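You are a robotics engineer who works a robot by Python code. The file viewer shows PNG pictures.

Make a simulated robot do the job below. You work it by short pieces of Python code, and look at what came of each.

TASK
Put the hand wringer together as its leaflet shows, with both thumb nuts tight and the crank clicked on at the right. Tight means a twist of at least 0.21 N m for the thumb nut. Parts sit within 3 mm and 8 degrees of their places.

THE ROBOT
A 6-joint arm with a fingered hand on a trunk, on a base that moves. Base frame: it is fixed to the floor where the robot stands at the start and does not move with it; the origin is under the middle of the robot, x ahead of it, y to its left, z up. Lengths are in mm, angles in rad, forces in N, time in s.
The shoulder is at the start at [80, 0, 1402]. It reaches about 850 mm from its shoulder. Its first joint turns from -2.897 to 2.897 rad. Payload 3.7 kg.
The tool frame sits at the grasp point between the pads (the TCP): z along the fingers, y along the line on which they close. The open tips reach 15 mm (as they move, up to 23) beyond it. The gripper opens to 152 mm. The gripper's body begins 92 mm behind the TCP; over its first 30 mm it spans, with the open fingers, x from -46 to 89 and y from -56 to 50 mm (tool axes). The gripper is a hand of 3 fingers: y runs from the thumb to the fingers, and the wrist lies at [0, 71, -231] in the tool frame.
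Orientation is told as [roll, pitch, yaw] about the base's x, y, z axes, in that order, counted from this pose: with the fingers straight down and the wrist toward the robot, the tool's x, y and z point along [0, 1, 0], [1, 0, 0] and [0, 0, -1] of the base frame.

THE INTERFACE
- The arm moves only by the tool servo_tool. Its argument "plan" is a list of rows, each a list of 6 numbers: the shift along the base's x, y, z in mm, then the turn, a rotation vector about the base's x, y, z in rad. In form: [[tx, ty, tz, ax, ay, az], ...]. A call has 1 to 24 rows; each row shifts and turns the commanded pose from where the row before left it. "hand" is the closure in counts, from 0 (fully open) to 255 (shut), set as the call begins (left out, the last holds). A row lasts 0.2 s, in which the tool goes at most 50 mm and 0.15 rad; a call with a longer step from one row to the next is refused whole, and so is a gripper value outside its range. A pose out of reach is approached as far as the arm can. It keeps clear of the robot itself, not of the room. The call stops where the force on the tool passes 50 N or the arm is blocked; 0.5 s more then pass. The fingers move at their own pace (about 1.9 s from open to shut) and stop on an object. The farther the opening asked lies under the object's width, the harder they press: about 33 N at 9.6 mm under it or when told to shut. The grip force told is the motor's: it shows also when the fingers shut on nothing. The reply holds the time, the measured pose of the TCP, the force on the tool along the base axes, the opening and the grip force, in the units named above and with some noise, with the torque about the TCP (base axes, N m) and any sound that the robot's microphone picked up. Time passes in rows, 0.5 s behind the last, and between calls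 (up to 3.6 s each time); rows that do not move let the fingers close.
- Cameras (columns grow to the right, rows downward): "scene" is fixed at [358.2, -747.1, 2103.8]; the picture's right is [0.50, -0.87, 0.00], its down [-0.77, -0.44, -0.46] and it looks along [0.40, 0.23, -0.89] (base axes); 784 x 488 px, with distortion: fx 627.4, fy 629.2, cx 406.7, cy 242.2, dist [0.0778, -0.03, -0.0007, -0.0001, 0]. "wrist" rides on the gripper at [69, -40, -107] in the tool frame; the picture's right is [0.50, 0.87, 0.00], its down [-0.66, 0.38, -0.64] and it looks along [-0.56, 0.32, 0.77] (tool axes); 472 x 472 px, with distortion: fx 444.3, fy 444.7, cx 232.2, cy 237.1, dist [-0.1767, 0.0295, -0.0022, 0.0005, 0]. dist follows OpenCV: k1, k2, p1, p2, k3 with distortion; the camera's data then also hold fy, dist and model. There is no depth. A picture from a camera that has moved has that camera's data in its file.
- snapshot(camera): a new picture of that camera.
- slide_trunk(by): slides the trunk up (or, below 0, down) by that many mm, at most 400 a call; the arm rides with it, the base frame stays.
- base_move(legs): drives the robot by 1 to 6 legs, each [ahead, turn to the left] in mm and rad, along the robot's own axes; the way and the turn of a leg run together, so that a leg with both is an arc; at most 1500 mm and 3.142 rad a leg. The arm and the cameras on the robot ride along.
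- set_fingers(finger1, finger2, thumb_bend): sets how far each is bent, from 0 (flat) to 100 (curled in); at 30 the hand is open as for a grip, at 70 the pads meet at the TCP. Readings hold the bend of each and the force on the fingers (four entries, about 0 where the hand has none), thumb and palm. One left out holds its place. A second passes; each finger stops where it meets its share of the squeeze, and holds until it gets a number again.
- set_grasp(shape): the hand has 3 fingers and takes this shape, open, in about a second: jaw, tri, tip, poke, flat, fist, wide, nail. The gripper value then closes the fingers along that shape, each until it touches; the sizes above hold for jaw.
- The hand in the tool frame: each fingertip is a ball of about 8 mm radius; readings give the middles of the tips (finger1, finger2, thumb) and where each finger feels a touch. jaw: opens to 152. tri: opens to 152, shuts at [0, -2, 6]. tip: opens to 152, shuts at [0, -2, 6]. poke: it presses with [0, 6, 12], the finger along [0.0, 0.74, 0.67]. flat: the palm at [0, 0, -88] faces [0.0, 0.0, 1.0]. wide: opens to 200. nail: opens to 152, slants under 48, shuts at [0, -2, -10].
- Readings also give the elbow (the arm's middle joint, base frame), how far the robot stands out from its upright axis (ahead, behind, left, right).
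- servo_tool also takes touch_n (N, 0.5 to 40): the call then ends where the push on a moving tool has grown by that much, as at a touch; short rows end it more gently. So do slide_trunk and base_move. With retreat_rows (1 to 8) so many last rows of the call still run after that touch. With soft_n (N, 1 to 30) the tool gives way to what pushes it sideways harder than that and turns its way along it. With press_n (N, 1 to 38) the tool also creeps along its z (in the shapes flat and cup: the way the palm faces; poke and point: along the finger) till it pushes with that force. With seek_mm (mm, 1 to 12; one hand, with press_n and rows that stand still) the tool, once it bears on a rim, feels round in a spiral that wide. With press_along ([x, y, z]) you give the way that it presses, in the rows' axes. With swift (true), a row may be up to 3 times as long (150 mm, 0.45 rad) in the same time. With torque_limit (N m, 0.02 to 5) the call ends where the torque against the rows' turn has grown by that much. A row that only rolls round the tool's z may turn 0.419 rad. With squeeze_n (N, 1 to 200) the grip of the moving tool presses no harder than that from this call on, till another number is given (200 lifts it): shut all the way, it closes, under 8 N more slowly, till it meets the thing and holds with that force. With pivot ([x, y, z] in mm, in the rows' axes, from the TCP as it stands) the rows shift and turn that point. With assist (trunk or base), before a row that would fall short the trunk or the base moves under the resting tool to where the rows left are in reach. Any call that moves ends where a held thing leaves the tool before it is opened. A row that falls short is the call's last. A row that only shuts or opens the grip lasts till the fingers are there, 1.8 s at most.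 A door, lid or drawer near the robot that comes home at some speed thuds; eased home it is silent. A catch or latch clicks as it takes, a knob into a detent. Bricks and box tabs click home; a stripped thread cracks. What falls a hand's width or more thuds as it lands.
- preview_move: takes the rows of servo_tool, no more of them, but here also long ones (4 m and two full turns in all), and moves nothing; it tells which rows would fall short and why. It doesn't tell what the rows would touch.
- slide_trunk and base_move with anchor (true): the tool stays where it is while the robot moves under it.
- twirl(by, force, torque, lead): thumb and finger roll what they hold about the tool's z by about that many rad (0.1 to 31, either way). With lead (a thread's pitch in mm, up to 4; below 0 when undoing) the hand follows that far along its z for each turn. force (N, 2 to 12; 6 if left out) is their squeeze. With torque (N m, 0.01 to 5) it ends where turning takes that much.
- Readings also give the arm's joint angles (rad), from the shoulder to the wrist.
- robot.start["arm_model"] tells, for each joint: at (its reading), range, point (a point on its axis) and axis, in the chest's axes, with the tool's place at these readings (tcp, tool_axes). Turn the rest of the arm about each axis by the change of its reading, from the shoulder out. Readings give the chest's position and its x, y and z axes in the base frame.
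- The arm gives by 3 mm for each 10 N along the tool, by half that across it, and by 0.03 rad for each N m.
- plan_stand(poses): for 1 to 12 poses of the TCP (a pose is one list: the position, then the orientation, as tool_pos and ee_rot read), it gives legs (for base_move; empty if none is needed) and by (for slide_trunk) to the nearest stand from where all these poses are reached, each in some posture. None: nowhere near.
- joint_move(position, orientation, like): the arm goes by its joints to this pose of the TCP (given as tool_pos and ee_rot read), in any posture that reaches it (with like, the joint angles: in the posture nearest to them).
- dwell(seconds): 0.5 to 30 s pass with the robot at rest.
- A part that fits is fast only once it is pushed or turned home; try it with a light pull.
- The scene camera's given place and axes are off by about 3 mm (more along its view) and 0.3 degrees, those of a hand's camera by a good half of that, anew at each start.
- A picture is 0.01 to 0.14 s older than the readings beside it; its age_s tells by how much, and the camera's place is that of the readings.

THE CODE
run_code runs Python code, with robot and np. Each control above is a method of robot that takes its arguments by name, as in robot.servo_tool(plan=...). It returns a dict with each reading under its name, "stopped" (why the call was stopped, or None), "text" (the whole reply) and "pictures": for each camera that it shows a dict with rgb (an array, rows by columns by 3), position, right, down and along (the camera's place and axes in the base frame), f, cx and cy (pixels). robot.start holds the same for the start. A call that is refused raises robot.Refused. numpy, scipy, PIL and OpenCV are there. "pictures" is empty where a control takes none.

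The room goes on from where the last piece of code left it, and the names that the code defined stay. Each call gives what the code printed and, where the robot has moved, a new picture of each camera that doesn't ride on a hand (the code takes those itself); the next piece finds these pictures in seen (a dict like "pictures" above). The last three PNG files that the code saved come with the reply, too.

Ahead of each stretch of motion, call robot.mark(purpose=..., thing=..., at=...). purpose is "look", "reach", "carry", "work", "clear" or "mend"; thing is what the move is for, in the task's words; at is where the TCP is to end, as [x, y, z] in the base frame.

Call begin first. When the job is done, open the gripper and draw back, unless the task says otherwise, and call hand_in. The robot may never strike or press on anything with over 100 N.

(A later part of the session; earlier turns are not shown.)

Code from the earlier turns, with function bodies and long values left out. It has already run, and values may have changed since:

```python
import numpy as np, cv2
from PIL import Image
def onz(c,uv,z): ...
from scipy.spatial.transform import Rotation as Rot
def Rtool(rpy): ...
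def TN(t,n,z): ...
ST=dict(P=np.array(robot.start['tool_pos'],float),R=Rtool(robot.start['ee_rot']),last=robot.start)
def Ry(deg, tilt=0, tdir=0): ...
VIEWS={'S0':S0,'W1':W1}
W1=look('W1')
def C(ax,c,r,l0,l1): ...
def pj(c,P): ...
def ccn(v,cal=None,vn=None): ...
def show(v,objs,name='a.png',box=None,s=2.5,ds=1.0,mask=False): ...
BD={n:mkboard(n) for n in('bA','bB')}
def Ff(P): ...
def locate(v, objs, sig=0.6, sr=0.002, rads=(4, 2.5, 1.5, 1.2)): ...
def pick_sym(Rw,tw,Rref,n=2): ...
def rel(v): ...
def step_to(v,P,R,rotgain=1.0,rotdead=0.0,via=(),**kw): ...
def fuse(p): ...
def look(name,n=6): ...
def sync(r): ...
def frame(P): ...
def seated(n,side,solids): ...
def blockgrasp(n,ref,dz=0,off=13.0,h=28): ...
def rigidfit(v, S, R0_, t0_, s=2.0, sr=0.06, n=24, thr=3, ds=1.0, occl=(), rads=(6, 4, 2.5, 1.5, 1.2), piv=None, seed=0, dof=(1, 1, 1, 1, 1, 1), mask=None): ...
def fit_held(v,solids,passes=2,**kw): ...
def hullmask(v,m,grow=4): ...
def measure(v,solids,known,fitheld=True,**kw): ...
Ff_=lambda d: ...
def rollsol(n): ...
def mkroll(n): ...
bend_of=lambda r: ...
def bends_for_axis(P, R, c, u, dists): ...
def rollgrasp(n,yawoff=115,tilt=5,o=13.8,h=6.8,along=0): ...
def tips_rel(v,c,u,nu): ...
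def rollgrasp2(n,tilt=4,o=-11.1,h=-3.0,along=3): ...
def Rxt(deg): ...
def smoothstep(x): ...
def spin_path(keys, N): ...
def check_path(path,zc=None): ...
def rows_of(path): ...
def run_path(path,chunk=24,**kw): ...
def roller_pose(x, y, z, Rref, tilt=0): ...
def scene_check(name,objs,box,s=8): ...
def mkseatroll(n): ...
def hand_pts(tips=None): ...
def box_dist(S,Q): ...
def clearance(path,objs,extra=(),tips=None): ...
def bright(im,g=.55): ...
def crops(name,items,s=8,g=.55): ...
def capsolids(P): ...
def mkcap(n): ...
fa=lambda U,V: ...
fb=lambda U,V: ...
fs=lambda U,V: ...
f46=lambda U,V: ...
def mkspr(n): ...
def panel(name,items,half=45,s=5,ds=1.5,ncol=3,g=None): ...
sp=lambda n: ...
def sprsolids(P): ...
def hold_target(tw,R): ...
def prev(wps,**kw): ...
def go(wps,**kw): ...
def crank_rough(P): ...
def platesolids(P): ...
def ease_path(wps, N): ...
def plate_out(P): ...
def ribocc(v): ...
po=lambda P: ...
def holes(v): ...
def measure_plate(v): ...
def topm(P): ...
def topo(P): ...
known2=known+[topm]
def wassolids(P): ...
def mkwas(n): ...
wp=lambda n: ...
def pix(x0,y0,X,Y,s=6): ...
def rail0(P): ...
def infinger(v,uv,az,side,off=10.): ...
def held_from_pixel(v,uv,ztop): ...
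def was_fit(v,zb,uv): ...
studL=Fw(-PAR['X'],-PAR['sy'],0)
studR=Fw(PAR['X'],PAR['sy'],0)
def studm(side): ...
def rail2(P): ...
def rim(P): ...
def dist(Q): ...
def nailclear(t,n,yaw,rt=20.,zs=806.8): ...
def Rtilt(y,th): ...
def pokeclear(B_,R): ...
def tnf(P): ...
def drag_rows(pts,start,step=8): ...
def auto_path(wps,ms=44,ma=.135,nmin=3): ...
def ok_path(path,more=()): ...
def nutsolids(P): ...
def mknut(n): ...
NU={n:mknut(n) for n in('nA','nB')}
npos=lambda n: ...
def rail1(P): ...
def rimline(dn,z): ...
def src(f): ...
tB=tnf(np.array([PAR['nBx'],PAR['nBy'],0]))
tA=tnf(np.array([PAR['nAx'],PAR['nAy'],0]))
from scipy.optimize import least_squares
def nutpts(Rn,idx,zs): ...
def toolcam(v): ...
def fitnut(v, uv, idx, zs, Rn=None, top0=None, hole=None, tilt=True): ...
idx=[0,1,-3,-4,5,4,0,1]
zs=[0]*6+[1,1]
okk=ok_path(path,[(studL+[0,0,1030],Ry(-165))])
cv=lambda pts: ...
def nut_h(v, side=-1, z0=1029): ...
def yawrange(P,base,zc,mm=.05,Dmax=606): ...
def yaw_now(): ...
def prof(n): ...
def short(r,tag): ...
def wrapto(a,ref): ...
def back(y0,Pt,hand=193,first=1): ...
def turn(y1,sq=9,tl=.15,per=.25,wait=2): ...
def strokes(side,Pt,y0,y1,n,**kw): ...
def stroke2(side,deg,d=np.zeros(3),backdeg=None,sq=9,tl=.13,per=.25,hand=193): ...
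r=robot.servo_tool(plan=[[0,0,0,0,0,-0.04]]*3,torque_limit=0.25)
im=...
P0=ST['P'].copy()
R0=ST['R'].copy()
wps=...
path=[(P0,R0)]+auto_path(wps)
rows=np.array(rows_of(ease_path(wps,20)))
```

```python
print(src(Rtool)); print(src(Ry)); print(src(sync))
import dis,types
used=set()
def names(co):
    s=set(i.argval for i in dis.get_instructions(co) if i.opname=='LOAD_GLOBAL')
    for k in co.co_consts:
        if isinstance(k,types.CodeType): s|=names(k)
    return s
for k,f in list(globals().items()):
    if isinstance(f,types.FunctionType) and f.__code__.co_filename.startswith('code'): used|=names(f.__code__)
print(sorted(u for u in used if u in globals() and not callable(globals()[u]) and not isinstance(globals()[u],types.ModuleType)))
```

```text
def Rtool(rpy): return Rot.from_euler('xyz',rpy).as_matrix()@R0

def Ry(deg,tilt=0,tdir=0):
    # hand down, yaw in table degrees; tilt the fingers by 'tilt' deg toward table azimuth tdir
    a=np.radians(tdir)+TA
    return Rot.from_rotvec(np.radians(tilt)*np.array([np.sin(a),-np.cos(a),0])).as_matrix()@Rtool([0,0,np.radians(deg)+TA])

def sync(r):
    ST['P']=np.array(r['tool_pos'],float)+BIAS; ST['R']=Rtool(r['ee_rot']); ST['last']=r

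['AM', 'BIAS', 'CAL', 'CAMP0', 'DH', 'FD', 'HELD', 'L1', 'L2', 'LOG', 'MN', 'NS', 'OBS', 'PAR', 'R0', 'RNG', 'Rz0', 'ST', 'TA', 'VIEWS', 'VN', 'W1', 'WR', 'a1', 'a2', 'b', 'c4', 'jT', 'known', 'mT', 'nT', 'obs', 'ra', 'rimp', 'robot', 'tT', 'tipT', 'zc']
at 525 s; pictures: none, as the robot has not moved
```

```python
R0=np.array([[0,1,0],[1,0,0],[0,0,-1.]])
print(Ry(-191).round(2), np.round(VIEWS['W148']['cmdR'],2), W1 if np.size(W1)<10 else np.shape(W1))
sync(ST['last']); Pa=ST['P'].copy(); Ra_=ST['R'].copy()
wps=[(Pa+[0,0,26],Ra_),(TN(520,610,1042),Ry(-184)),(TN(330,600,985),Ry(-150)),(TN(tA[0]+14,tA[1],892),Ry(-119)),(TN(tA[0],tA[1],850),Ry(-118))]
path=[(Pa,Ra_)]+auto_path(wps); print(len(path))
okk=len(path)<24 and ok_path(path,[(TN(tA[0],tA[1],815),Ry(-118))]); print(okk)
def nutL(P): return [C(2,(0,0),13.7,0,15)],np.eye(3),studL+[0,0,1009.4]
clearance(path,known2+[nutL],tips=np.array([[23,13,-10],[-23,13,-10],[0,-26.5,-10]]))
print(np.array([tnf(p) for p,_ in path]).round(0).T)
```

```text
[[ 0.11 -0.99  0.  ]
 [-0.99 -0.11  0.  ]
 [ 0.    0.   -1.  ]] [[ 0.09 -1.   -0.  ]
 [-1.   -0.09  0.  ]
 [-0.    0.   -1.  ]] {'position': array([ 803.48862008, -583.38808683, 1161.16973866]), 'right': array([ 0.18157248,  0.98337158, -0.00343024]), 'down': array([ 0.57802662, -0.10390515,  0.80937565]), 'along': array([ 0.7955606 , -0.14894311, -0.58728127]), 'f': 444.3, 'cx': 232.2, 'cy': 237.1, 'fy': 444.7, 'dist': array([-0.1767,  0.0295, -0.0022,  0.0005,  0.    ]), 'model': 'radial', 'age_s': 0.091, 'rgb': array([[[133, 173, 233],
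        [134, 175, 234],
        [134, 174, 234],
        ...,
        [141, 151, 161],
        [142, 154, 163],
        [141, 153, 162]],

       [[133, 174, 234],
        [134, 174, 234],
        [134, 174, 234],
        ...,
        [140, 151, 161],
        [141, 153, 162],
        [140, 152, 161]],

       [[133, 174, 234],
        [134, 174, 235],
        [134, 174, 235],
        ...,
        [140, 151, 160],
        [139, 150, 160],
        [139, 151, 160]],

       ...,

       [[ 22,  23,  25],
        [ 21,  23,  25],
        [ 21,  23,  25],
        ...,
        [ 22,  25,  30],
        [ 21,  25,  30],
        [ 22,  25,  30]],

       [[ 21,  23,  25],
        [ 21,  23,  25],
        [ 22,  24,  26],
        ...,
        [ 22,  25,  30],
        [ 22,  26,  30],
        [ 22,  26,  30]],

       [[ 21,  23,  25],
        [ 22,  24,  26],
        [ 22,  24,  26],
        ...,
        [ 22,  25,  29],
        [ 22,  25,  29],
        [ 22,  26,  29]]], shape=(472, 472, 3), dtype=uint8), 'tcp': array([ 904.56059336, -602.30535886, 1076.48577893]), 'Rt': array([[-0.73582062,  0.63443666,  0.23676599],
       [ 0.64355453,  0.76395298, -0.04704681],
       [-0.21072631,  0.11775381, -0.97042695]]), 'cmdP': array([ 903.5, -601.5, 1075.6]), 'cmdR': array([[-0.73594271,  0.63424993,  0.23688677],
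       [ 0.64336012,  0.76411225, -0.04711936],
       [-0.21089354,  0.11772635, -0.97039395]]), 'tips': array([[ 57.4,  32.5,   5.8],
       [-58.1,  32.5,   6.1],
       [ -0.5, -66.6,   6.2]]), 'g': [array([[237.63030703, 238.18620336, 238.32570423, ..., 244.15180557, 244.53150138, 244.12616157],
       [237.63030703, 238.18655368, 238.34830026, ..., 243.6731163 , 243.78437523, 243.42257988],
       [237.63209623, 238.18798754, 238.41739993, ..., 243.16616708, 242.57639958, 242.48171977],
       ...,
       [108.72482274, 108.02606313, 108.43141157, ..., 109.28940934, 108.52771295, 109.28704275],
       [108.01201758, 108.21509688, 108.83272154, ..., 109.43891806, 109.33827118, 109.49248883],
       [107.96860228, 109.02173661, 109.18067911, ..., 109.29017932, 109.53745623, 109.54371726]], shape=(472, 472)), array([[269.40740284, 270.12037377, 270.0164051 , ..., 252.56486899, 253.91195784, 253.76276209],
       [269.73061029, 269.8763745 , 269.85561748, ..., 252.42481798, 253.18961817, 253.06148972],
       [269.71159443, 269.79504953, 269.81537439, ..., 251.71599308, 251.52067041, 251.82575676],
       ...,
       [111.11357673, 111.41546814, 112.05541116, ..., 115.12991683, 115.18092089, 115.41737162],
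       [111.40559291, 111.8040078 , 112.69209704, ..., 115.08334233, 115.89493924, 116.27978395],
       [111.6082395 , 112.63497273, 113.07915649, ..., 114.70367563, 115.36999971, 116.3693196 ]], shape=(472, 472)), array([[310.68466647, 311.04029275, 311.23327865, ..., 260.2335744 , 261.03529279, 260.76186753],
       [311.05706577, 311.20024769, 311.32279718, ..., 260.01437546, 260.3965355 , 260.10231799],
       [311.30657958, 311.59064568, 311.67824009, ..., 259.09323035, 259.07123422, 259.09065358],
       ...,
       [114.89423416, 114.99699575, 115.52137501, ..., 123.63897235, 123.37583428, 123.50601985],
       [114.94377071, 115.32418521, 115.99405023, ..., 123.0614008 , 123.01584722, 123.01722355],
       [115.13653727, 116.13140118, 116.51403647, ..., 121.9380989 , 121.9339493 , 121.93393868]], shape=(472, 472))], 'raw': (array([ 803.5, -583.6, 1162.1]), array([[ 0.18179523,  0.98333079, -0.00332288],
       [ 0.57809484, -0.10414165,  0.80929653],
       [ 0.79546015, -0.14904719, -0.58739091]]), array([ 903.5, -601.5, 1075.6]), array([[-0.73594271,  0.63424993,  0.23688677],
       [ 0.64336012,  0.76411225, -0.04711936],
       [-0.21089354,  0.11772635, -0.97039395]]))}
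21
True
clear 1(13) 4(9) 14(13) 17(5) 29(6) 46(6) 69(6) 88(7) 112(7) 140(7) 172(7) 209(7) 249(7) 289(7) 324(4) 350(4) 373(4) 390(4) 398(4) 400(4) 401(4)
[[ 576.  576.  576.  555.  514.  482.  450.  419.  388.  357.  324.  287.  247.  206.  166.  128.   96.   71.   58.   52.   50.]
 [ 614.  614.  614.  612.  610.  608.  606.  604.  603.  601.  600.  598.  597.  595.  594.  593.  592.  591.  591.  591.  591.]
 [1008. 1019. 1035. 1040. 1042. 1038. 1030. 1019. 1007.  994.  983.  973.  964.  955.  944.  932.  918.  900.  880.  859.  850.]]
at 525 s; pictures: scene
```

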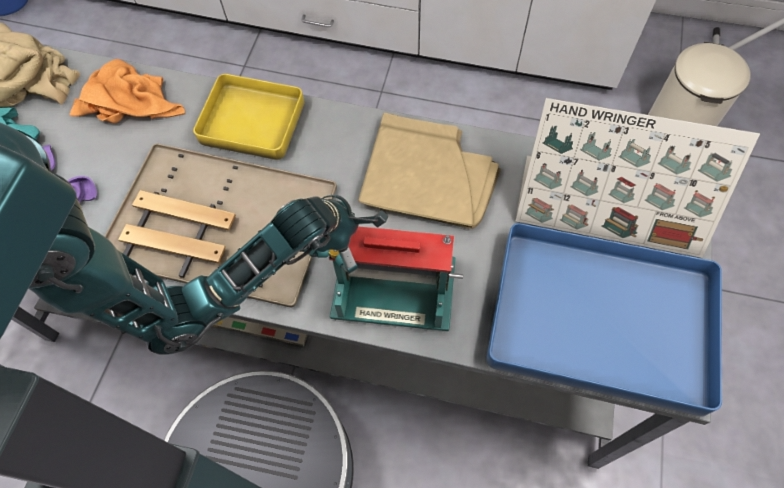

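```python
robot.mark(purpose='clear',thing='thumb nut',at=(Pa+[0,0,26]).tolist())
robot.mark(purpose='reach',thing='second thumb nut',at=TN(tA[0],tA[1],816).tolist())
r=run_path(path,hand=195,squeeze_n=5)
print(r['text'])
look('W149')
P_,R_=locate('W149',[BD['bB'],rail1,NU['nA']]); print(tnf(P_))
show('W149',[BD['bB'],rail1,NU['nA']],'a.png',s=2)
```

```text
row 24 err [-0.9  1.9  0.3] F [0.4, -0.5, 0.1] fingers [0.0, 0.0, 0.0, 0.0, 0.0, 0.0] None
clock: 530.4
tool_pos: [577.0, 132.5, 850.3]
ee_rot: [0.006, 0.003, -1.763]
ft_force: [0.4, -0.5, 0.1]
ft_torque: [-0.01, -0.01, 0.03]
finger_gap: 36.3
gripper_force: 0.0
shape: nail
bend: [66.0, 66.0, 52.0]
finger forces: [0.0, 0.0, 0.0, 0.0, 0.0, 0.0]
fingertips: [[23.3, 12.9, -10.2], [-22.3, 13.3, -10.0], [0.7, -26.1, -9.3]]
joint angles: [-0.874, 0.037, 0.0, 1.466, 0.168, -0.819, 2.873]
elbow: [466.7, -177.6, 1129.4]
joints allow a turn about the tool's z of: [0.0, -5.934]
trunk travel left (down, up): [-834.0, 6.0]
robot x, y, heading: [368.6, -244.6, 0.305]
stands out: [421.0, 268.0, 372.0, 304.0]
chest position: [370.0, -246.0, 1474.0]
chest axes: [[0.953, 0.3029, -0.0001], [-0.3029, 0.953, -0.0002], [0.0, 0.0002, 1.0]]
locate W149 214 0.66 [-1.0714  0.4046 -1.021   0.0011  0.0002 -0.003 ]
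[ 47.5 590.1 849.7]
at 530 s; pictures: scene, a.png
```

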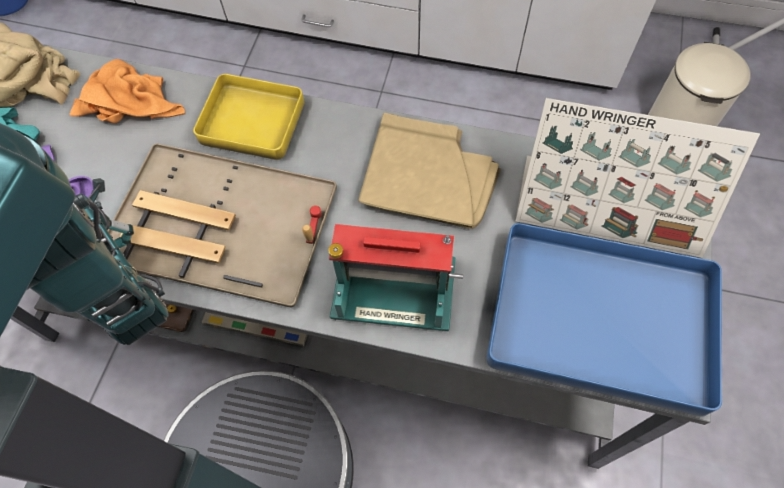

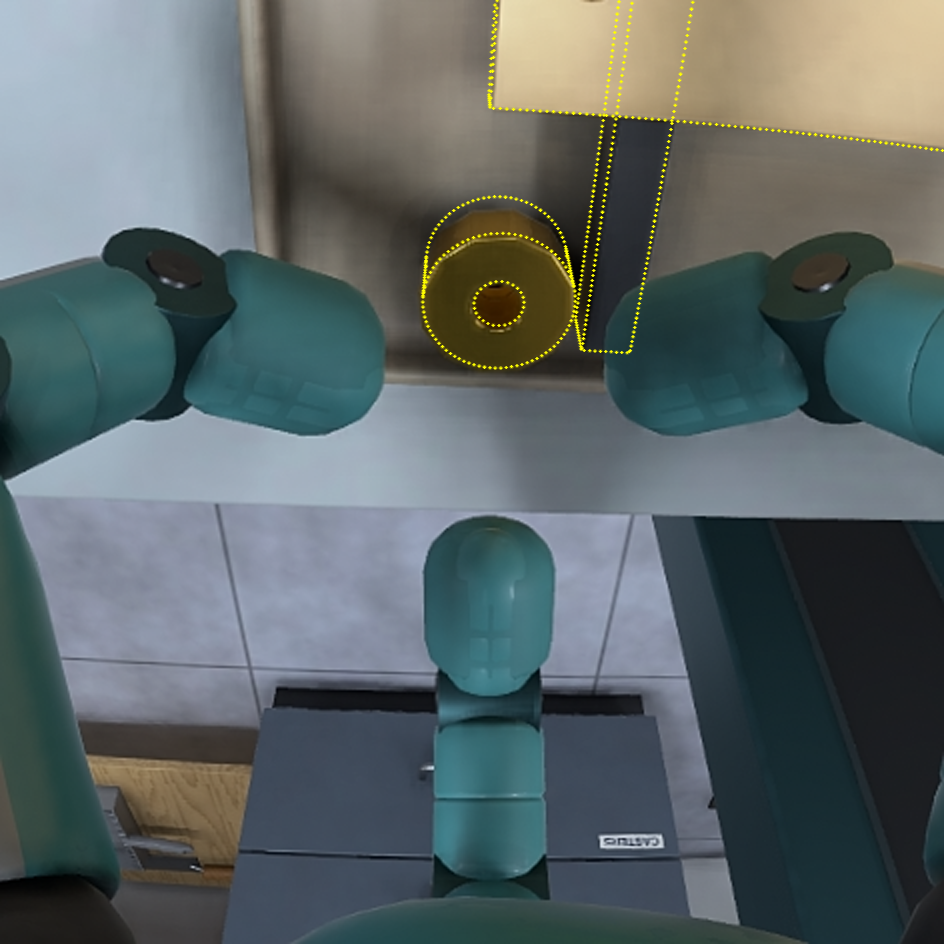

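```python
c=ccn('W149')
def tz(uv,z): return tnf(np.ravel(onz(c,uv,z))).round(1)
for uv in [(135.5,115),(133,50),(137,124)]: print('left rim inner',tz(uv,816.5))
for uv in [(125,110),(121,50)]: print('left rim outer',tz(uv,816.5))
for uv in [(205,188),(250,189),(290,190.5)]: print('front rim',tz(uv,816.5))
for uv in [(205,192),(250,193.5),(290,195)]: print('front rim outer',tz(uv,816.5))
print('board corner',tz((245.5,53.5),826.8),tz((400,66),826.8))
print('rail',tz((292.5,175),819),tz((308,60),819))
print('nut',tz((249,152),821.8))
Image.fromarray(cv2.resize(bright(VIEWS['W149']['rgb'])[30:230,100:350],None,fx=5,fy=5,interpolation=cv2.INTER_CUBIC)).save('a.png')
```

```text
left rim inner [ 10.3 601.6 816.5]
left rim inner [ 11.6 624.4 816.5]
left rim inner [ 10.4 598.2 816.5]
left rim outer [  6.7 603.5 816.5]
left rim outer [  7.7 624.5 816.5]
front rim [ 34.1 571.5 816.5]
front rim [ 51.5 571.5 816.5]
front rim [ 67.1 571.2 816.5]
front rim outer [ 34.1 569.7 816.5]
front rim outer [ 51.6 569.4 816.5]
front rim outer [ 67.3 569.1 816.5]
board corner [ 47.3 626.7 826.8] [ 95.  625.2 826.8]
rail [ 66.9 579.8 819. ] [ 67.6 622.9 819. ]
nut [ 50.1 590.5 821.8]
at 530 s; pictures: a.png
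```

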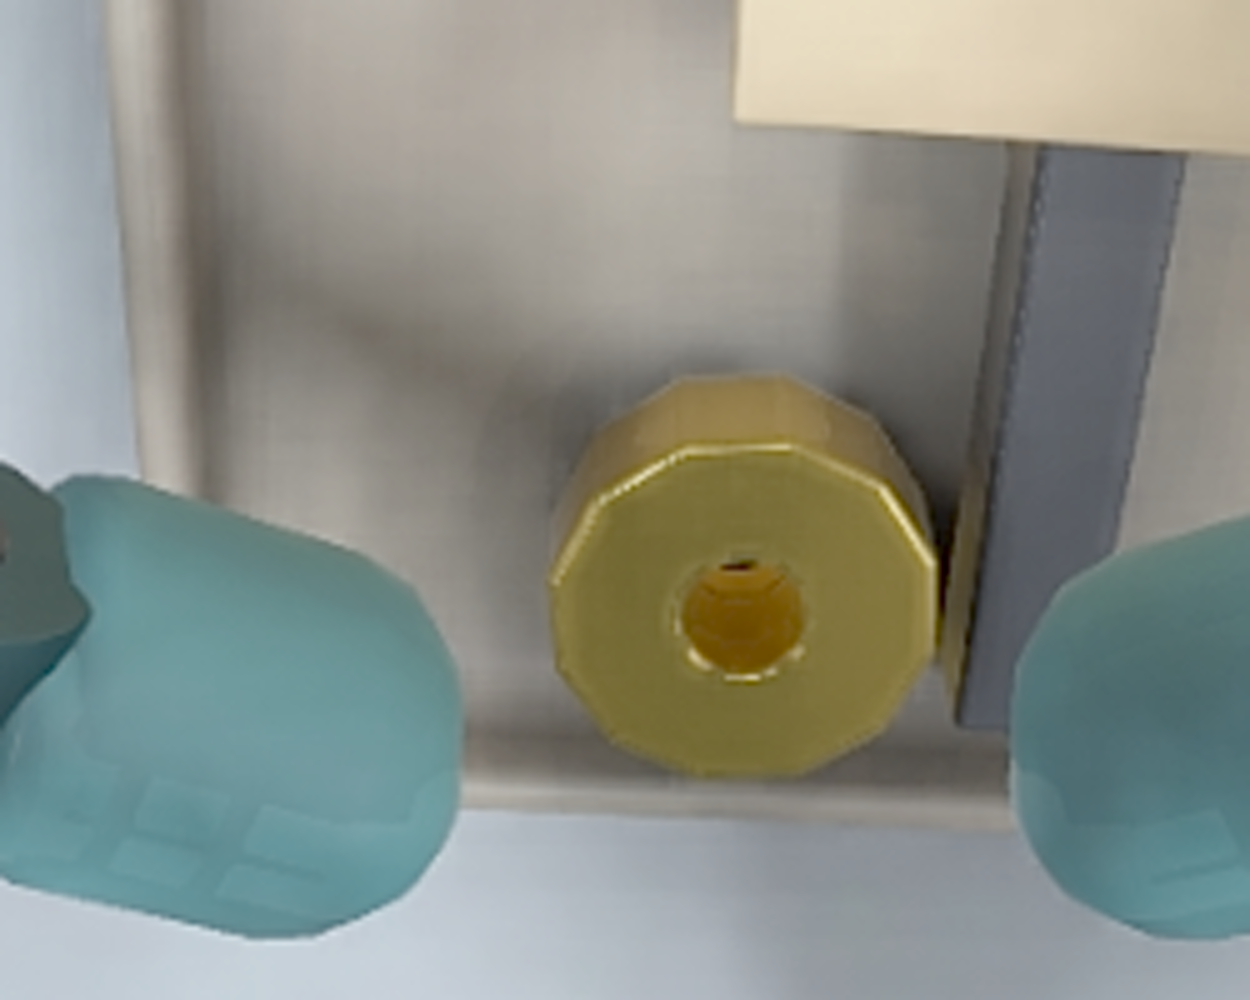

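```python
Rg=Ry(-120)
Pg=TN(50.1,590.6,815.5)
print(robot.preview_move(plan=rows_of([(Pg,Rg),(TN(36,600,816),Ry(-119)),(TN(36,600,811),Ry(-119))]))['text'])
r=step_to('W149',Pg,Rg,via=[(np.r_[Pg[:2],832],Rg)],step=8,touch_n=2.6,hand=202)
look('W150')
P_,R_=locate('W150',[BD['bB'],rail1,NU['nA']]); print(tnf(P_))
show('W150',[BD['bB'],rail1,NU['nA']],'a.png',s=2)
```

```text
every row is in reach
fingertips at the last pose, as now bent (base frame): [[601.0, 130.0, 822.0], [557.0, 139.0, 822.0], [586.0, 173.0, 822.0]]
stopped: None | clock=532.4 tool_pos=[578.6, 129.4, 816.8] ee_rot=[0.0, -0.003, -1.783] ft_force=[0.0, 0.1, -0.5] ft_torque=[0.03, 0.03, -0.04] finger_gap=30.8 gripper_force=0.1 bend=[67.0, 67.0, 54.0] finger forces=[0.0, 0.0, 0.0, 0.0, 0.0, 0.0] fingertips=[[20.9, 11.9, -9.8], [-20.9, 12.5, -10.1], [0.3, -23.0, -9.5]] joint angles=[-0.867, 0.065, 0.0, 1.304, 0.185, -0.691, 2.859]
    joints allow a turn about the tool's z of : [0.0, -2.269]
    chest [370.0, -246.2, 1474.0] elbow [468.1, -168.6, 1136.6] base [368.6, -244.6, 0.305]
    meas-cmd [ 0.3 -0.4  1.3] [-0.003  0.001  0.006]
locate W150 90 0.51 [-1.3678  0.4381 -0.9469  0.0004 -0.0004 -0.0026]
[ 51.  590.6 816. ]
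at 532 s; pictures: scene, a.png
```

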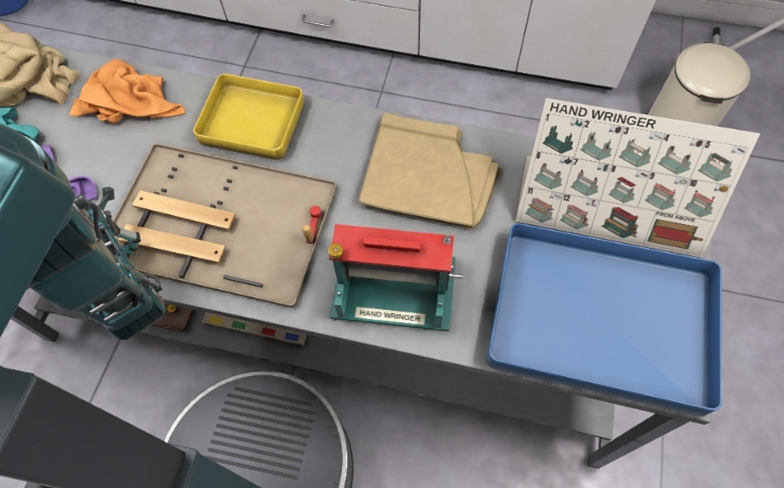

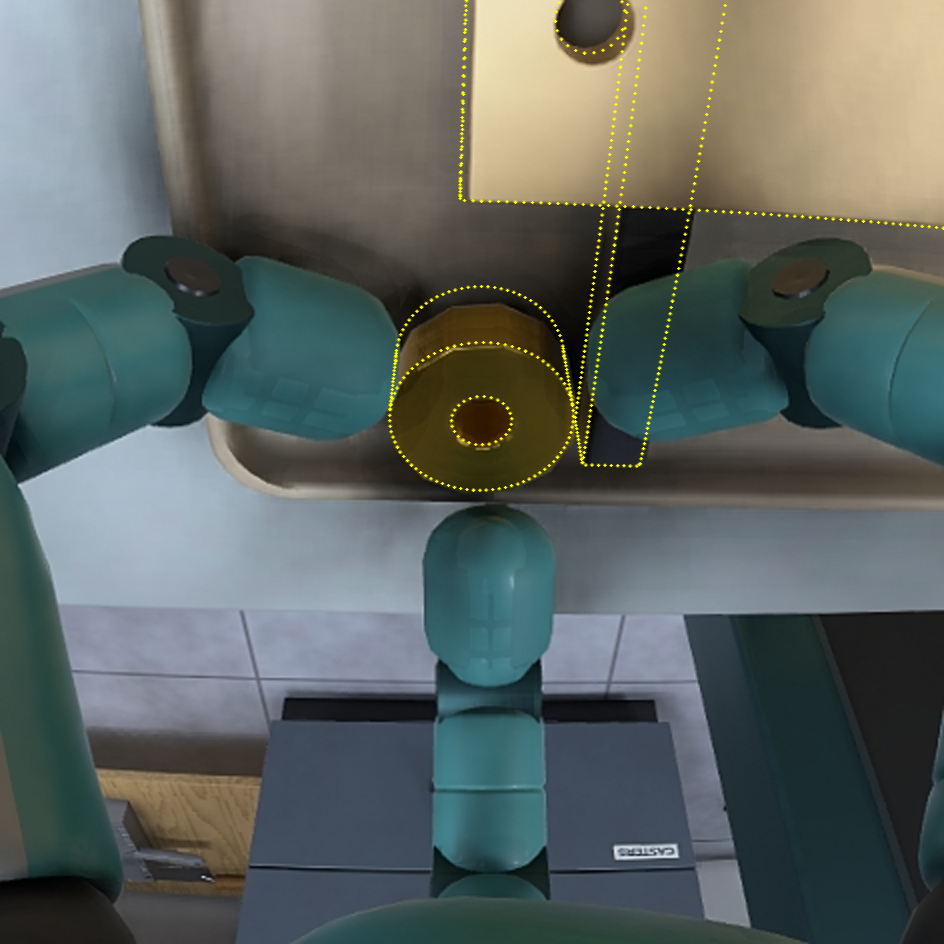

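```python
robot.mark(purpose='work',thing='second thumb nut',at=TN(36,600,815.5).tolist())
dv=TN(36,600,0)-TN(50.6,590.6,0)
r=robot.servo_tool(plan=[[0,0,-1.2,0,0,0]]+[[0]*6]*3,hand=255,squeeze_n=4); sync(r); print(r['finger forces'],r.get('touch'),r['finger_gap'],r['ft_force'],r['tool_pos'])
r=robot.servo_tool(plan=[[*(dv*k),0,0,0] for k in prof(4)]); sync(r); print(r['text'])
look('W151')
P_,R_=locate('W151',[BD['bB'],rail1]); print(tnf(P_))
show('W151',[BD['bB'],rail1],'a.png',s=2)
```

```text
[3.5, 3.9, 0.1, 0.0, 3.2, 0.1] [[9.7, 6.8, -4.0], [-13.1, 5.6, -4.4], [0.5, -14.0, -4.3]] 22.3 [0.5, -1.3, 3.1] [578.9, 129.0, 817.5]
clock: 534.4
tool_pos: [580.4, 144.9, 816.5]
ee_rot: [0.0, -0.003, -1.783]
ft_force: [-0.1, -1.2, 3.2]
ft_torque: [-0.02, 0.01, 0.0]
finger_gap: 22.3
gripper_force: 4.0
shape: nail
bend: [71.0, 70.0, 56.0]
finger forces: [3.9, 4.3, 0.0, 0.1, 3.3, 0.1]
fingertips: [[16.0, 9.6, -10.1], [-16.9, 10.0, -10.1], [-0.5, -19.0, -9.4]]
touch: [[10.0, 8.5, -3.9], [-14.0, 5.4, -2.6], [1.9, -14.3, -4.2]]
joint angles: [-0.876, 0.12, 0.0, 1.229, 0.182, -0.67, 2.868]
elbow: [477.8, -154.0, 1137.0]
joints allow a turn about the tool's z of: [0.0, -1.92]
trunk travel left (down, up): [-834.0, 6.0]
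robot x, y, heading: [368.6, -244.6, 0.305]
stands out: [431.0, 268.0, 379.0, 304.0]
chest position: [370.0, -247.5, 1475.1]
chest axes: [[0.953, 0.3029, 0.0005], [-0.3029, 0.953, 0.0005], [-0.0003, -0.0007, 1.0]]
locate W151 56 0.34 [-0.4197 -0.184   0.1741 -0.0005  0.0005 -0.0007]
[ 37.5 598.8 816.5]
at 534 s; pictures: scene, a.png
```

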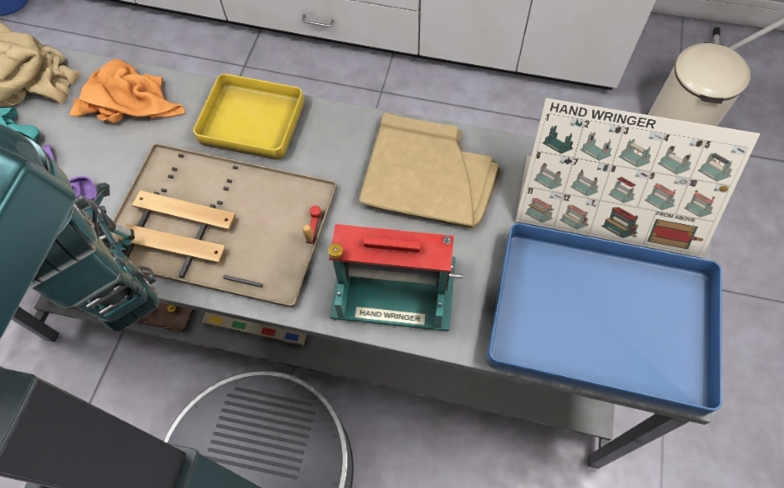

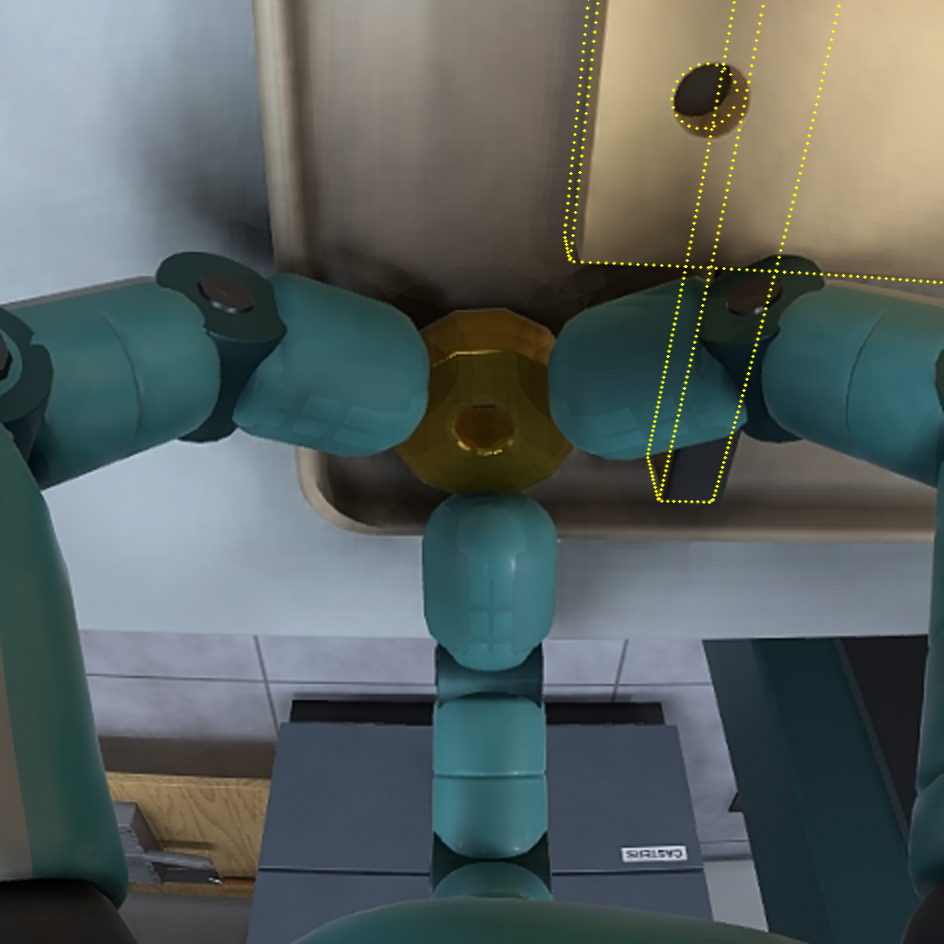

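```python
robot.mark(purpose='reach',thing='second thumb nut',at=TN(36,599,811).tolist())
r=robot.servo_tool(plan=[[0]*6,[0,0,-1.8,0,0,0],[0,0,-1.8,0,0,0]],hand=204); sync(r); print(r['finger forces'],r.get('touch'),r['finger_gap'],r['ft_force'],r['tool_pos'])
if max(r['finger forces'])<.8:
    r=robot.servo_tool(plan=[[0,0,-1,0,0,0]]*3,touch_n=2.2); sync(r); print(r['finger forces'],r.get('touch'),r['finger_gap'],r['ft_force'],r['tool_pos'],r['stopped'])
look('W152')
Image.fromarray(cv2.resize(bright(VIEWS['W152']['rgb']),None,fx=2,fy=2,interpolation=cv2.INTER_CUBIC)).save('a.png')
```

```text
[0.1, 1.3, 0.0, 0.0, 0.9, 0.0] [None, [-22.0, 12.6, -4.2], [-5.4, -26.1, -3.5]] 29.9 [-0.6, -0.4, 2.2] [584.0, 146.9, 812.8]
at 536 s; pictures: scene, a.png
```

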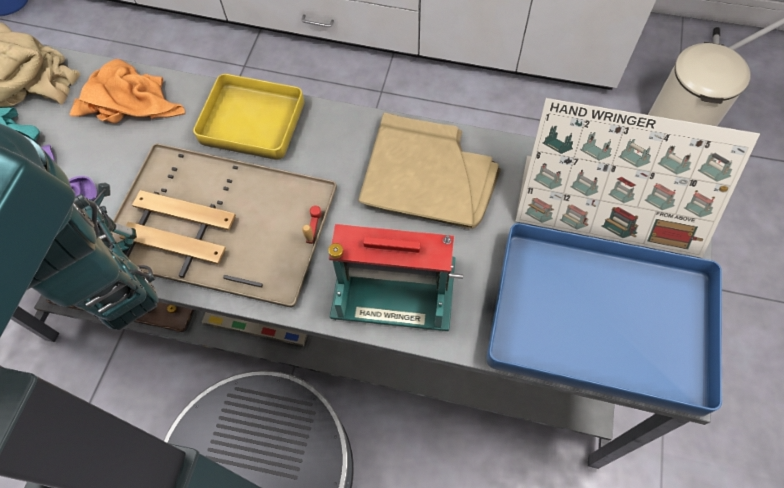

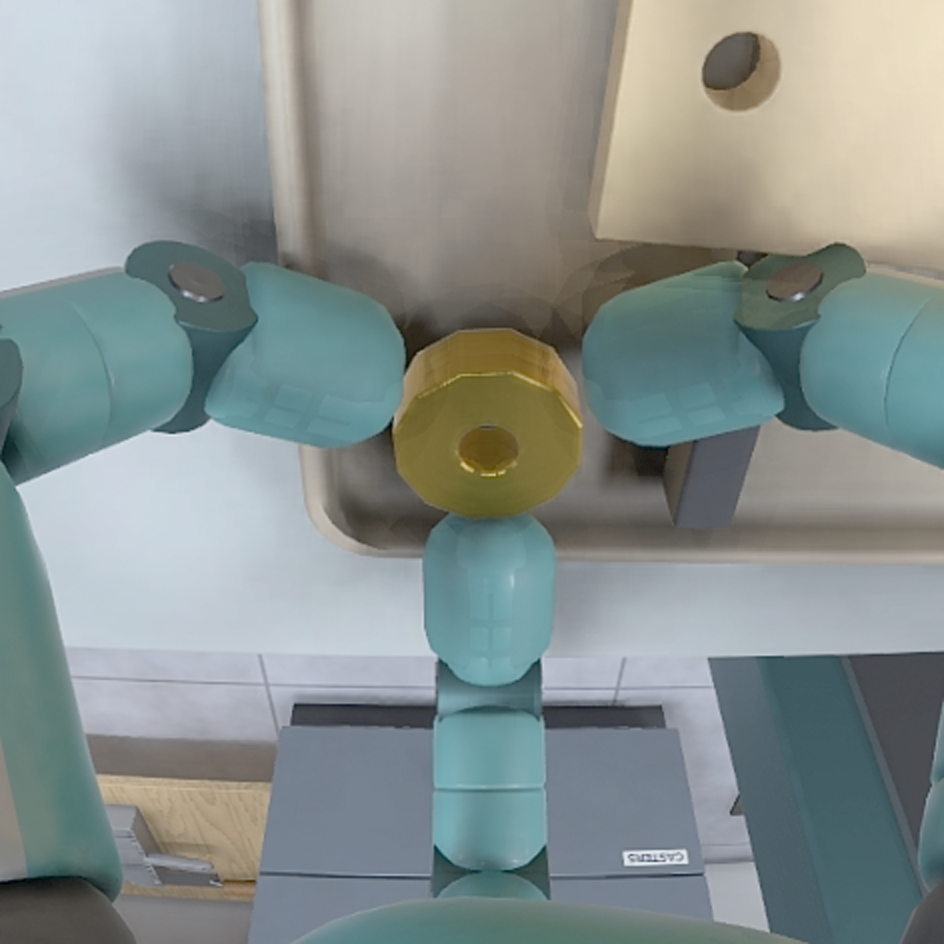

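```python
r=robot.servo_tool(plan=[[0,0,-0.9,0,0,0]]+[[0]*6]*3,hand=255,squeeze_n=7); sync(r); print(r['finger forces'],r.get('touch'),r['fingertips'],r['finger_gap'],r['ft_force'],r['tool_pos'])
look('W153')
robot.mark(purpose='carry',thing='second thumb nut',at=(studR+[0,0,1022]).tolist())
r=robot.servo_tool(plan=[[0,0,4,0,0,0],[0,0,7,0,0,0],[0,0,8,0,0,0],[0,0,8,0,0,0]]); sync(r); print(r['text'])
look('W154')
im=np.hstack([cv2.resize(bright(VIEWS[v]['rgb'])[130:290,160:330],None,fx=5,fy=5,interpolation=cv2.INTER_CUBIC) for v in ['W153','W154']])
Image.fromarray(im).save('a.png')
```

```text
[5.1, 7.7, 0.0, 0.0, 4.8, 0.0] [[11.1, 7.4, -9.2], [-13.8, 8.6, -7.2], [-0.1, -12.6, -9.1]] [[17.2, 9.9, -10.8], [-17.6, 10.7, -11.9], [0.0, -18.5, -10.7]] 24.5 [0.2, -1.3, 3.0] [582.9, 145.9, 811.6]
clock: 538.1
tool_pos: [582.4, 145.7, 838.9]
ee_rot: [0.0, -0.003, -1.784]
ft_force: [0.2, -0.4, -1.4]
ft_torque: [-0.01, -0.01, -0.05]
finger_gap: 23.1
gripper_force: 4.9
shape: nail
bend: [71.0, 70.0, 56.0]
finger forces: [3.0, 3.2, 0.0, 0.0, 3.3, 0.0]
fingertips: [[15.7, 8.4, -11.2], [-17.0, 9.4, -11.2], [0.0, -19.5, -10.2]]
touch: [[11.4, 5.7, -7.1], [-12.6, 6.9, -4.5], [0.1, -13.7, -7.4]]
joint angles: [-0.876, 0.098, 0.0, 1.347, 0.162, -0.764, 2.892]
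elbow: [472.6, -160.0, 1136.8]
joints allow a turn about the tool's z of: [0.0, -2.269]
trunk travel left (down, up): [-834.0, 6.0]
robot x, y, heading: [368.6, -244.6, 0.305]
stands out: [432.0, 268.0, 380.0, 304.0]
chest position: [371.4, -246.9, 1474.0]
chest axes: [[0.953, 0.3029, 0.0], [-0.3029, 0.953, -0.0001], [0.0, 0.0001, 1.0]]
at 538 s; pictures: scene, a.png
```

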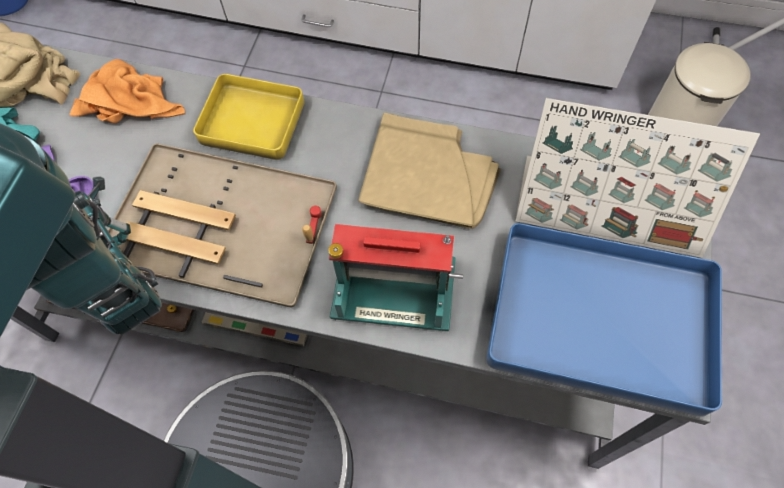

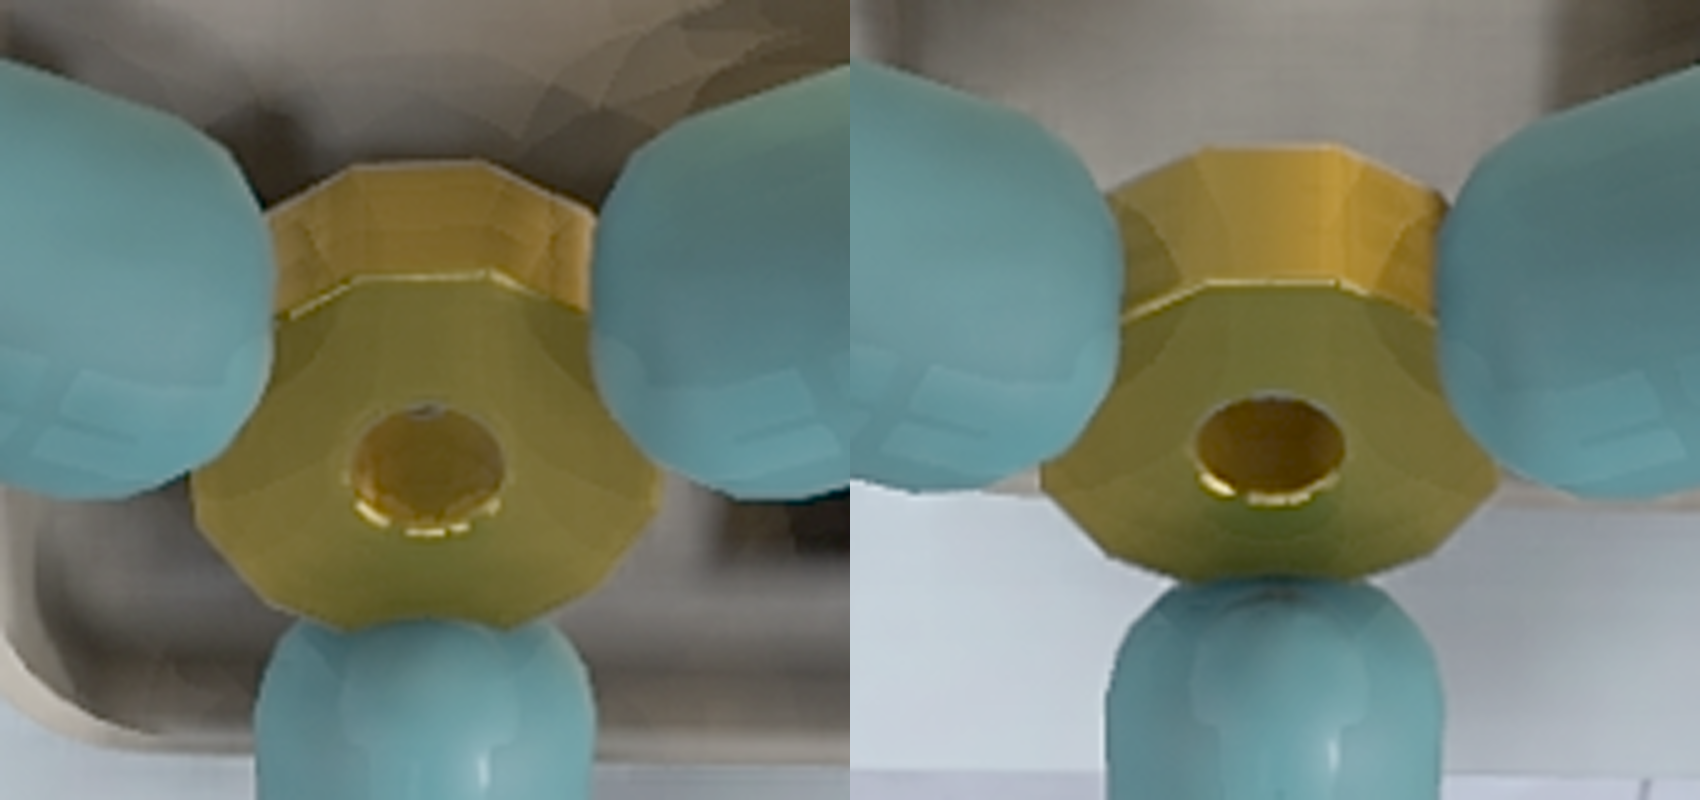

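```python
cv=lambda pts:[pix(160,130,X-850,Y,5) for X,Y in pts]
u154=cv([(1203,283),(1342,283),(1043,483),(1105,555),(1432,553),(1497,483),(1205,148),(1335,146)])
for top0 in (-6,-7.5): x=fitnut('W154',u154,idx,zs,top0=top0,Rn=None)
def fitnut2(v,uv,top0):
    Pt,Rt,c=toolcam(v); uv=np.array(uv,float)
    def f(x):
        Rm=Rot.from_rotvec([x[3],x[4],0]).as_matrix()@Rot.from_rotvec([0,0,x[5]]).as_matrix()
        u=pj(c,Pt+(nutpts(13.95,idx,np.array(zs)*10.75)@Rm.T+x[:3])@Rt.T)
        return np.r_[(u-uv).ravel()/.5,(x[2]-top0)/1.]
    s=min((least_squares(f,[0,0,-8,0,0,a0]) for a0 in np.radians(np.arange(0,360,30))),key=lambda s:s.cost); print(s.x.round(3),round(s.cost,1)); return s.x
x=fitnut2('W154',u154,-7)
Rm=Rot.from_rotvec([x[3],x[4],0]).as_matrix()
for a_ in (30,150,270):
    e=np.array([np.cos(np.radians(a_)),np.sin(np.radians(a_)),0]); print(a_,(x[:3]+Rm@(13.6*e)).round(1))
P_,R_=locate('W154',[rail1]); print(tnf(P_))
show('W154',[BD['bB'],rail1],'a.png',s=2)
```

```text
W154 x [-2.653  1.674 -6.002  0.096  0.178 -1.057 14.333 10.663] sd [0.074 0.064 0.05  0.008 0.009 0.005 0.084 0.089] cost 14.4
W154 x [-1.685  1.061 -7.501  0.095  0.177 -1.057 14.108 10.63 ] sd [0.073 0.063 0.05  0.008 0.009 0.005 0.082 0.089] cost 13.6
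[-1.241  0.779 -8.2    0.095  0.178  5.227] 6.3
30 [10.4  7.6 -9.6]
150 [-12.8   7.4  -5.5]
270 [ -1.4 -12.8  -9.5]
locate W154 21 0.36 [ 0.0876 -0.3104  0.068  -0.0005 -0.0001  0.0002]
[ 38.3 600.2 839. ]
at 538 s; pictures: a.png
```

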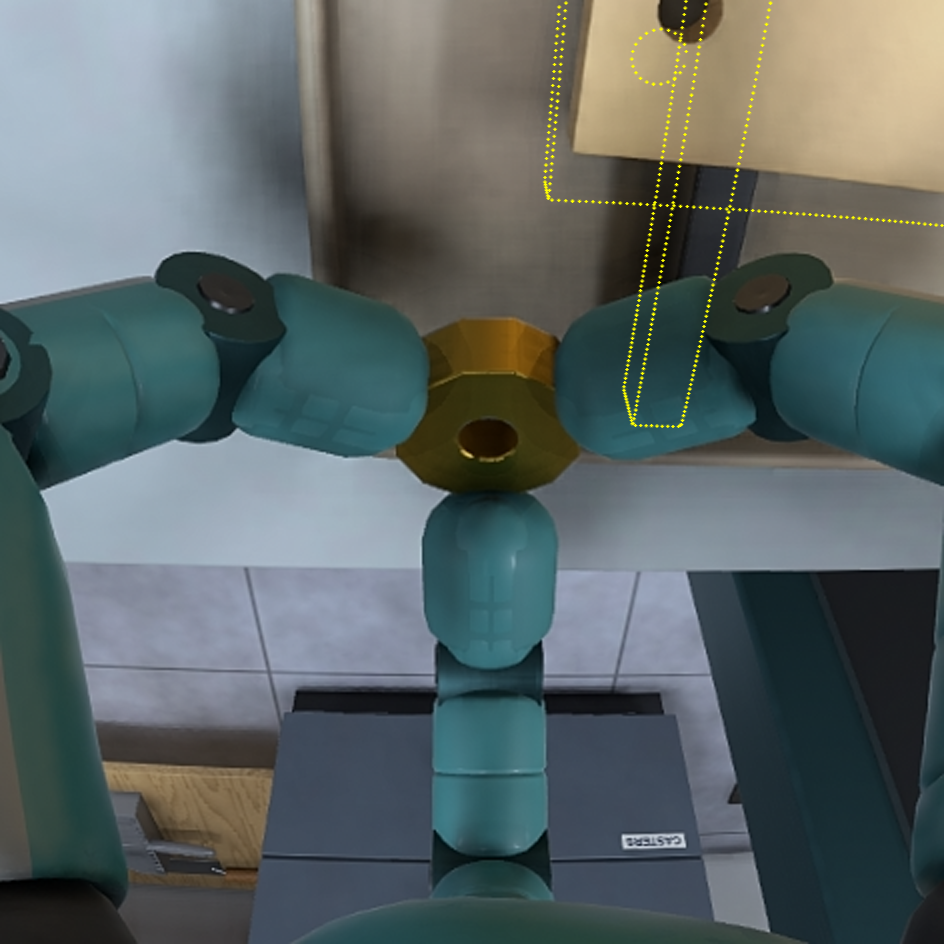

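```python
robot.mark(purpose='mend',thing='second thumb nut',at=TN(98,651,835).tolist())
sync(ST['last']); Rg=ST['R'].copy(); dd=TN(63,51.5,0)-TN(0,0,0); Pa=ST['P'].copy()
print(tnf(Pa))
wps=[(Pa+dd*.25+[0,0,4.5],Rg),(Pa+dd*.8+[0,0,4.5],Rg),(Pa+dd+[0,0,0],Rg)]
path=auto_path(wps,ms=16); print(len(path))
if ok_path(path,[(Pa+dd+[0,0,-13],Rg)]):
    r=run_path(path)
    look('W155')
    r=robot.servo_tool(plan=[[0,0,-1.5,0,0,0]]*4,touch_n=2.5); sync(r); print(r['finger forces'],r.get('touch'),r['finger_gap'],r['ft_force'],r['tool_pos'],r['stopped'])
    look('W156')
    im=np.hstack([cv2.resize(bright(VIEWS[v]['rgb']),None,fx=1.8,fy=1.8,interpolation=cv2.INTER_CUBIC) for v in ['W155','W156']])
    Image.fromarray(im).save('a.png')
```

```text
[ 37.1 600.1 838.9]
9
  row 24 err [ 1.1 -0.2 -0.8] F [0.1, -0.7, -0.4] fingers [2.9, 3.4, 0.1, 0.0, 3.3, 0.0] [[11.4, 6.2, -7.8], [-13.3, 4.9, -2.9], [0.0, -14.3, -7.4]]
[3.6, 4.2, 0.1, 0.0, 4.3, 0.0] [[11.2, 6.2, -6.3], [-13.3, 5.6, -4.4], [1.3, -13.7, -8.1]] 23.3 [0.1, 0.5, -0.4] [650.7, 100.6, 834.5] stopped in row 4: the force on the tool changed by as much as was asked; the commanded pose now lies on the row's line, as far along as the tool got
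at 542 s; pictures: scene, a.png
```

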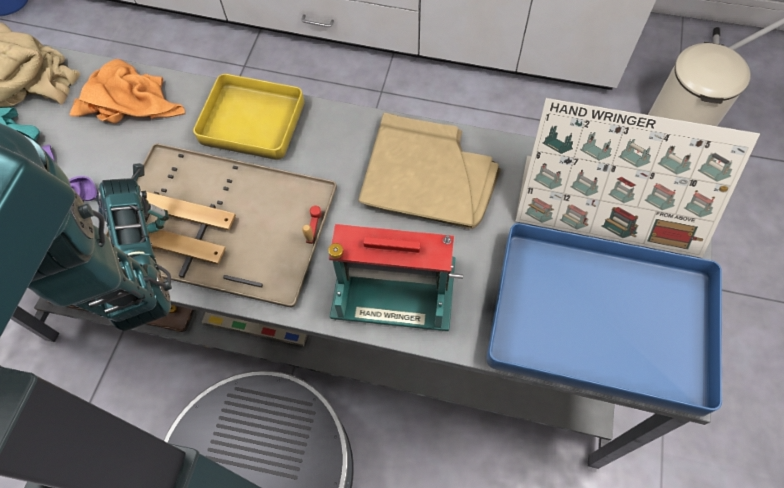

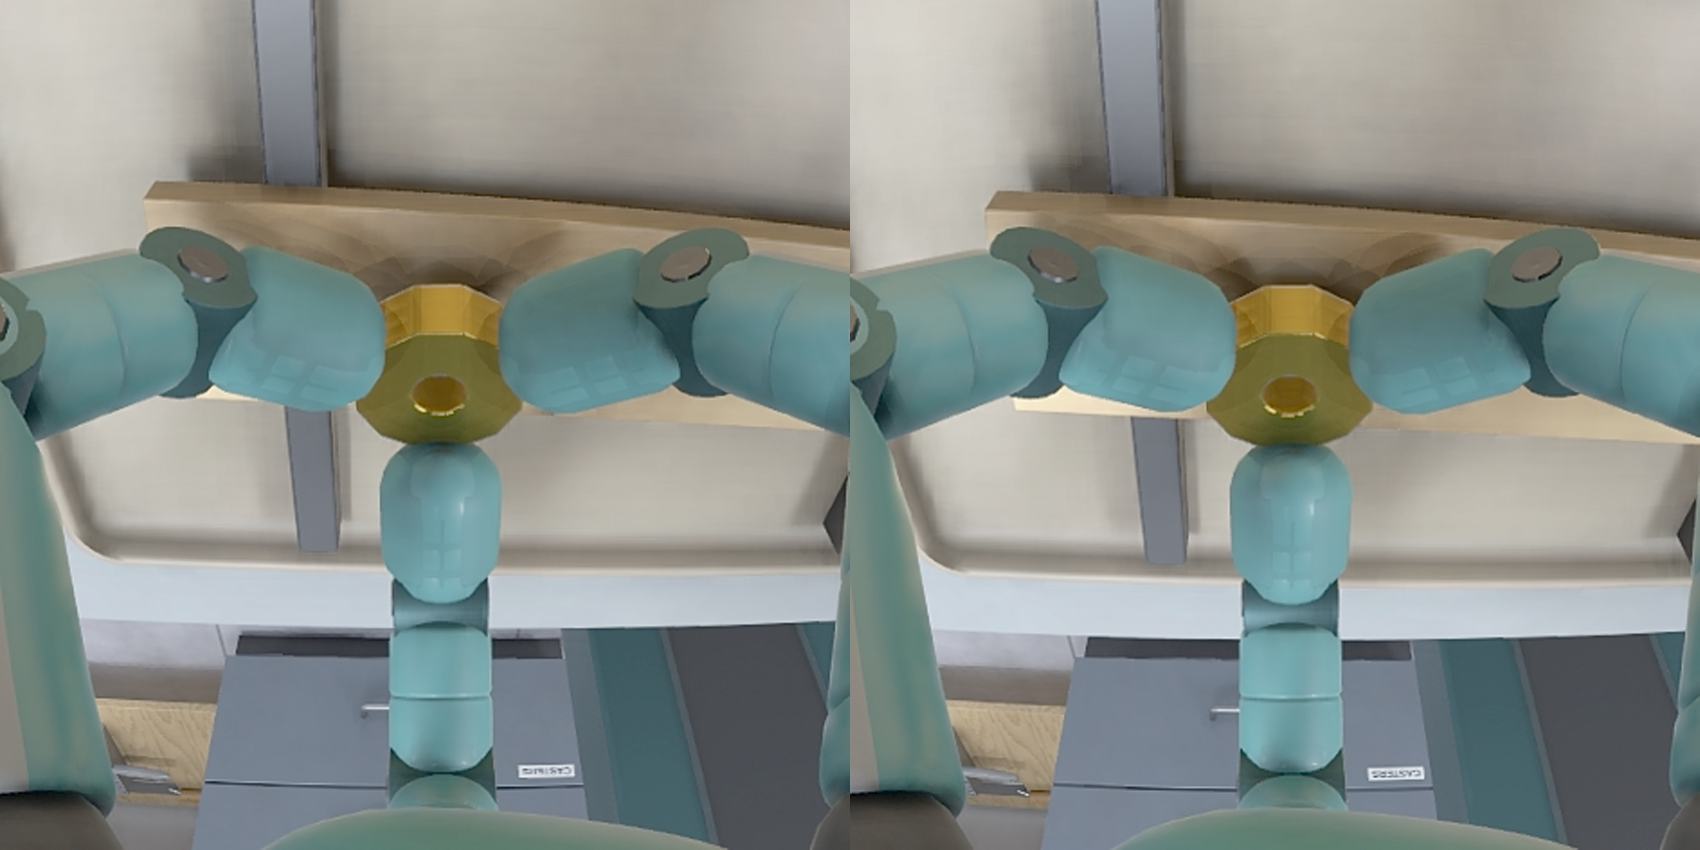

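```python
sh=ST['R']@np.array([1.5,-.8,0])
r=robot.servo_tool(plan=[[0]*6,[sh[0],sh[1],-2.5,0,0,0],[0,0,-3,0,0,0],[0,0,-2,0,0,0]],hand=196); sync(r); print(r['finger forces'],r.get('touch'),r['finger_gap'],r['ft_force'],r['tool_pos'],r['stopped'])
look('W157')
Image.fromarray(cv2.resize(bright(VIEWS['W157']['rgb']),None,fx=2,fy=2,interpolation=cv2.INTER_CUBIC)).save('a.png')
```

```text
[0.1, 0.0, 0.0, 0.1, 0.0, 0.1] None 34.3 [0.5, 0.3, 0.5] [651.6, 100.3, 826.8] None
at 544 s; pictures: scene, a.png
```

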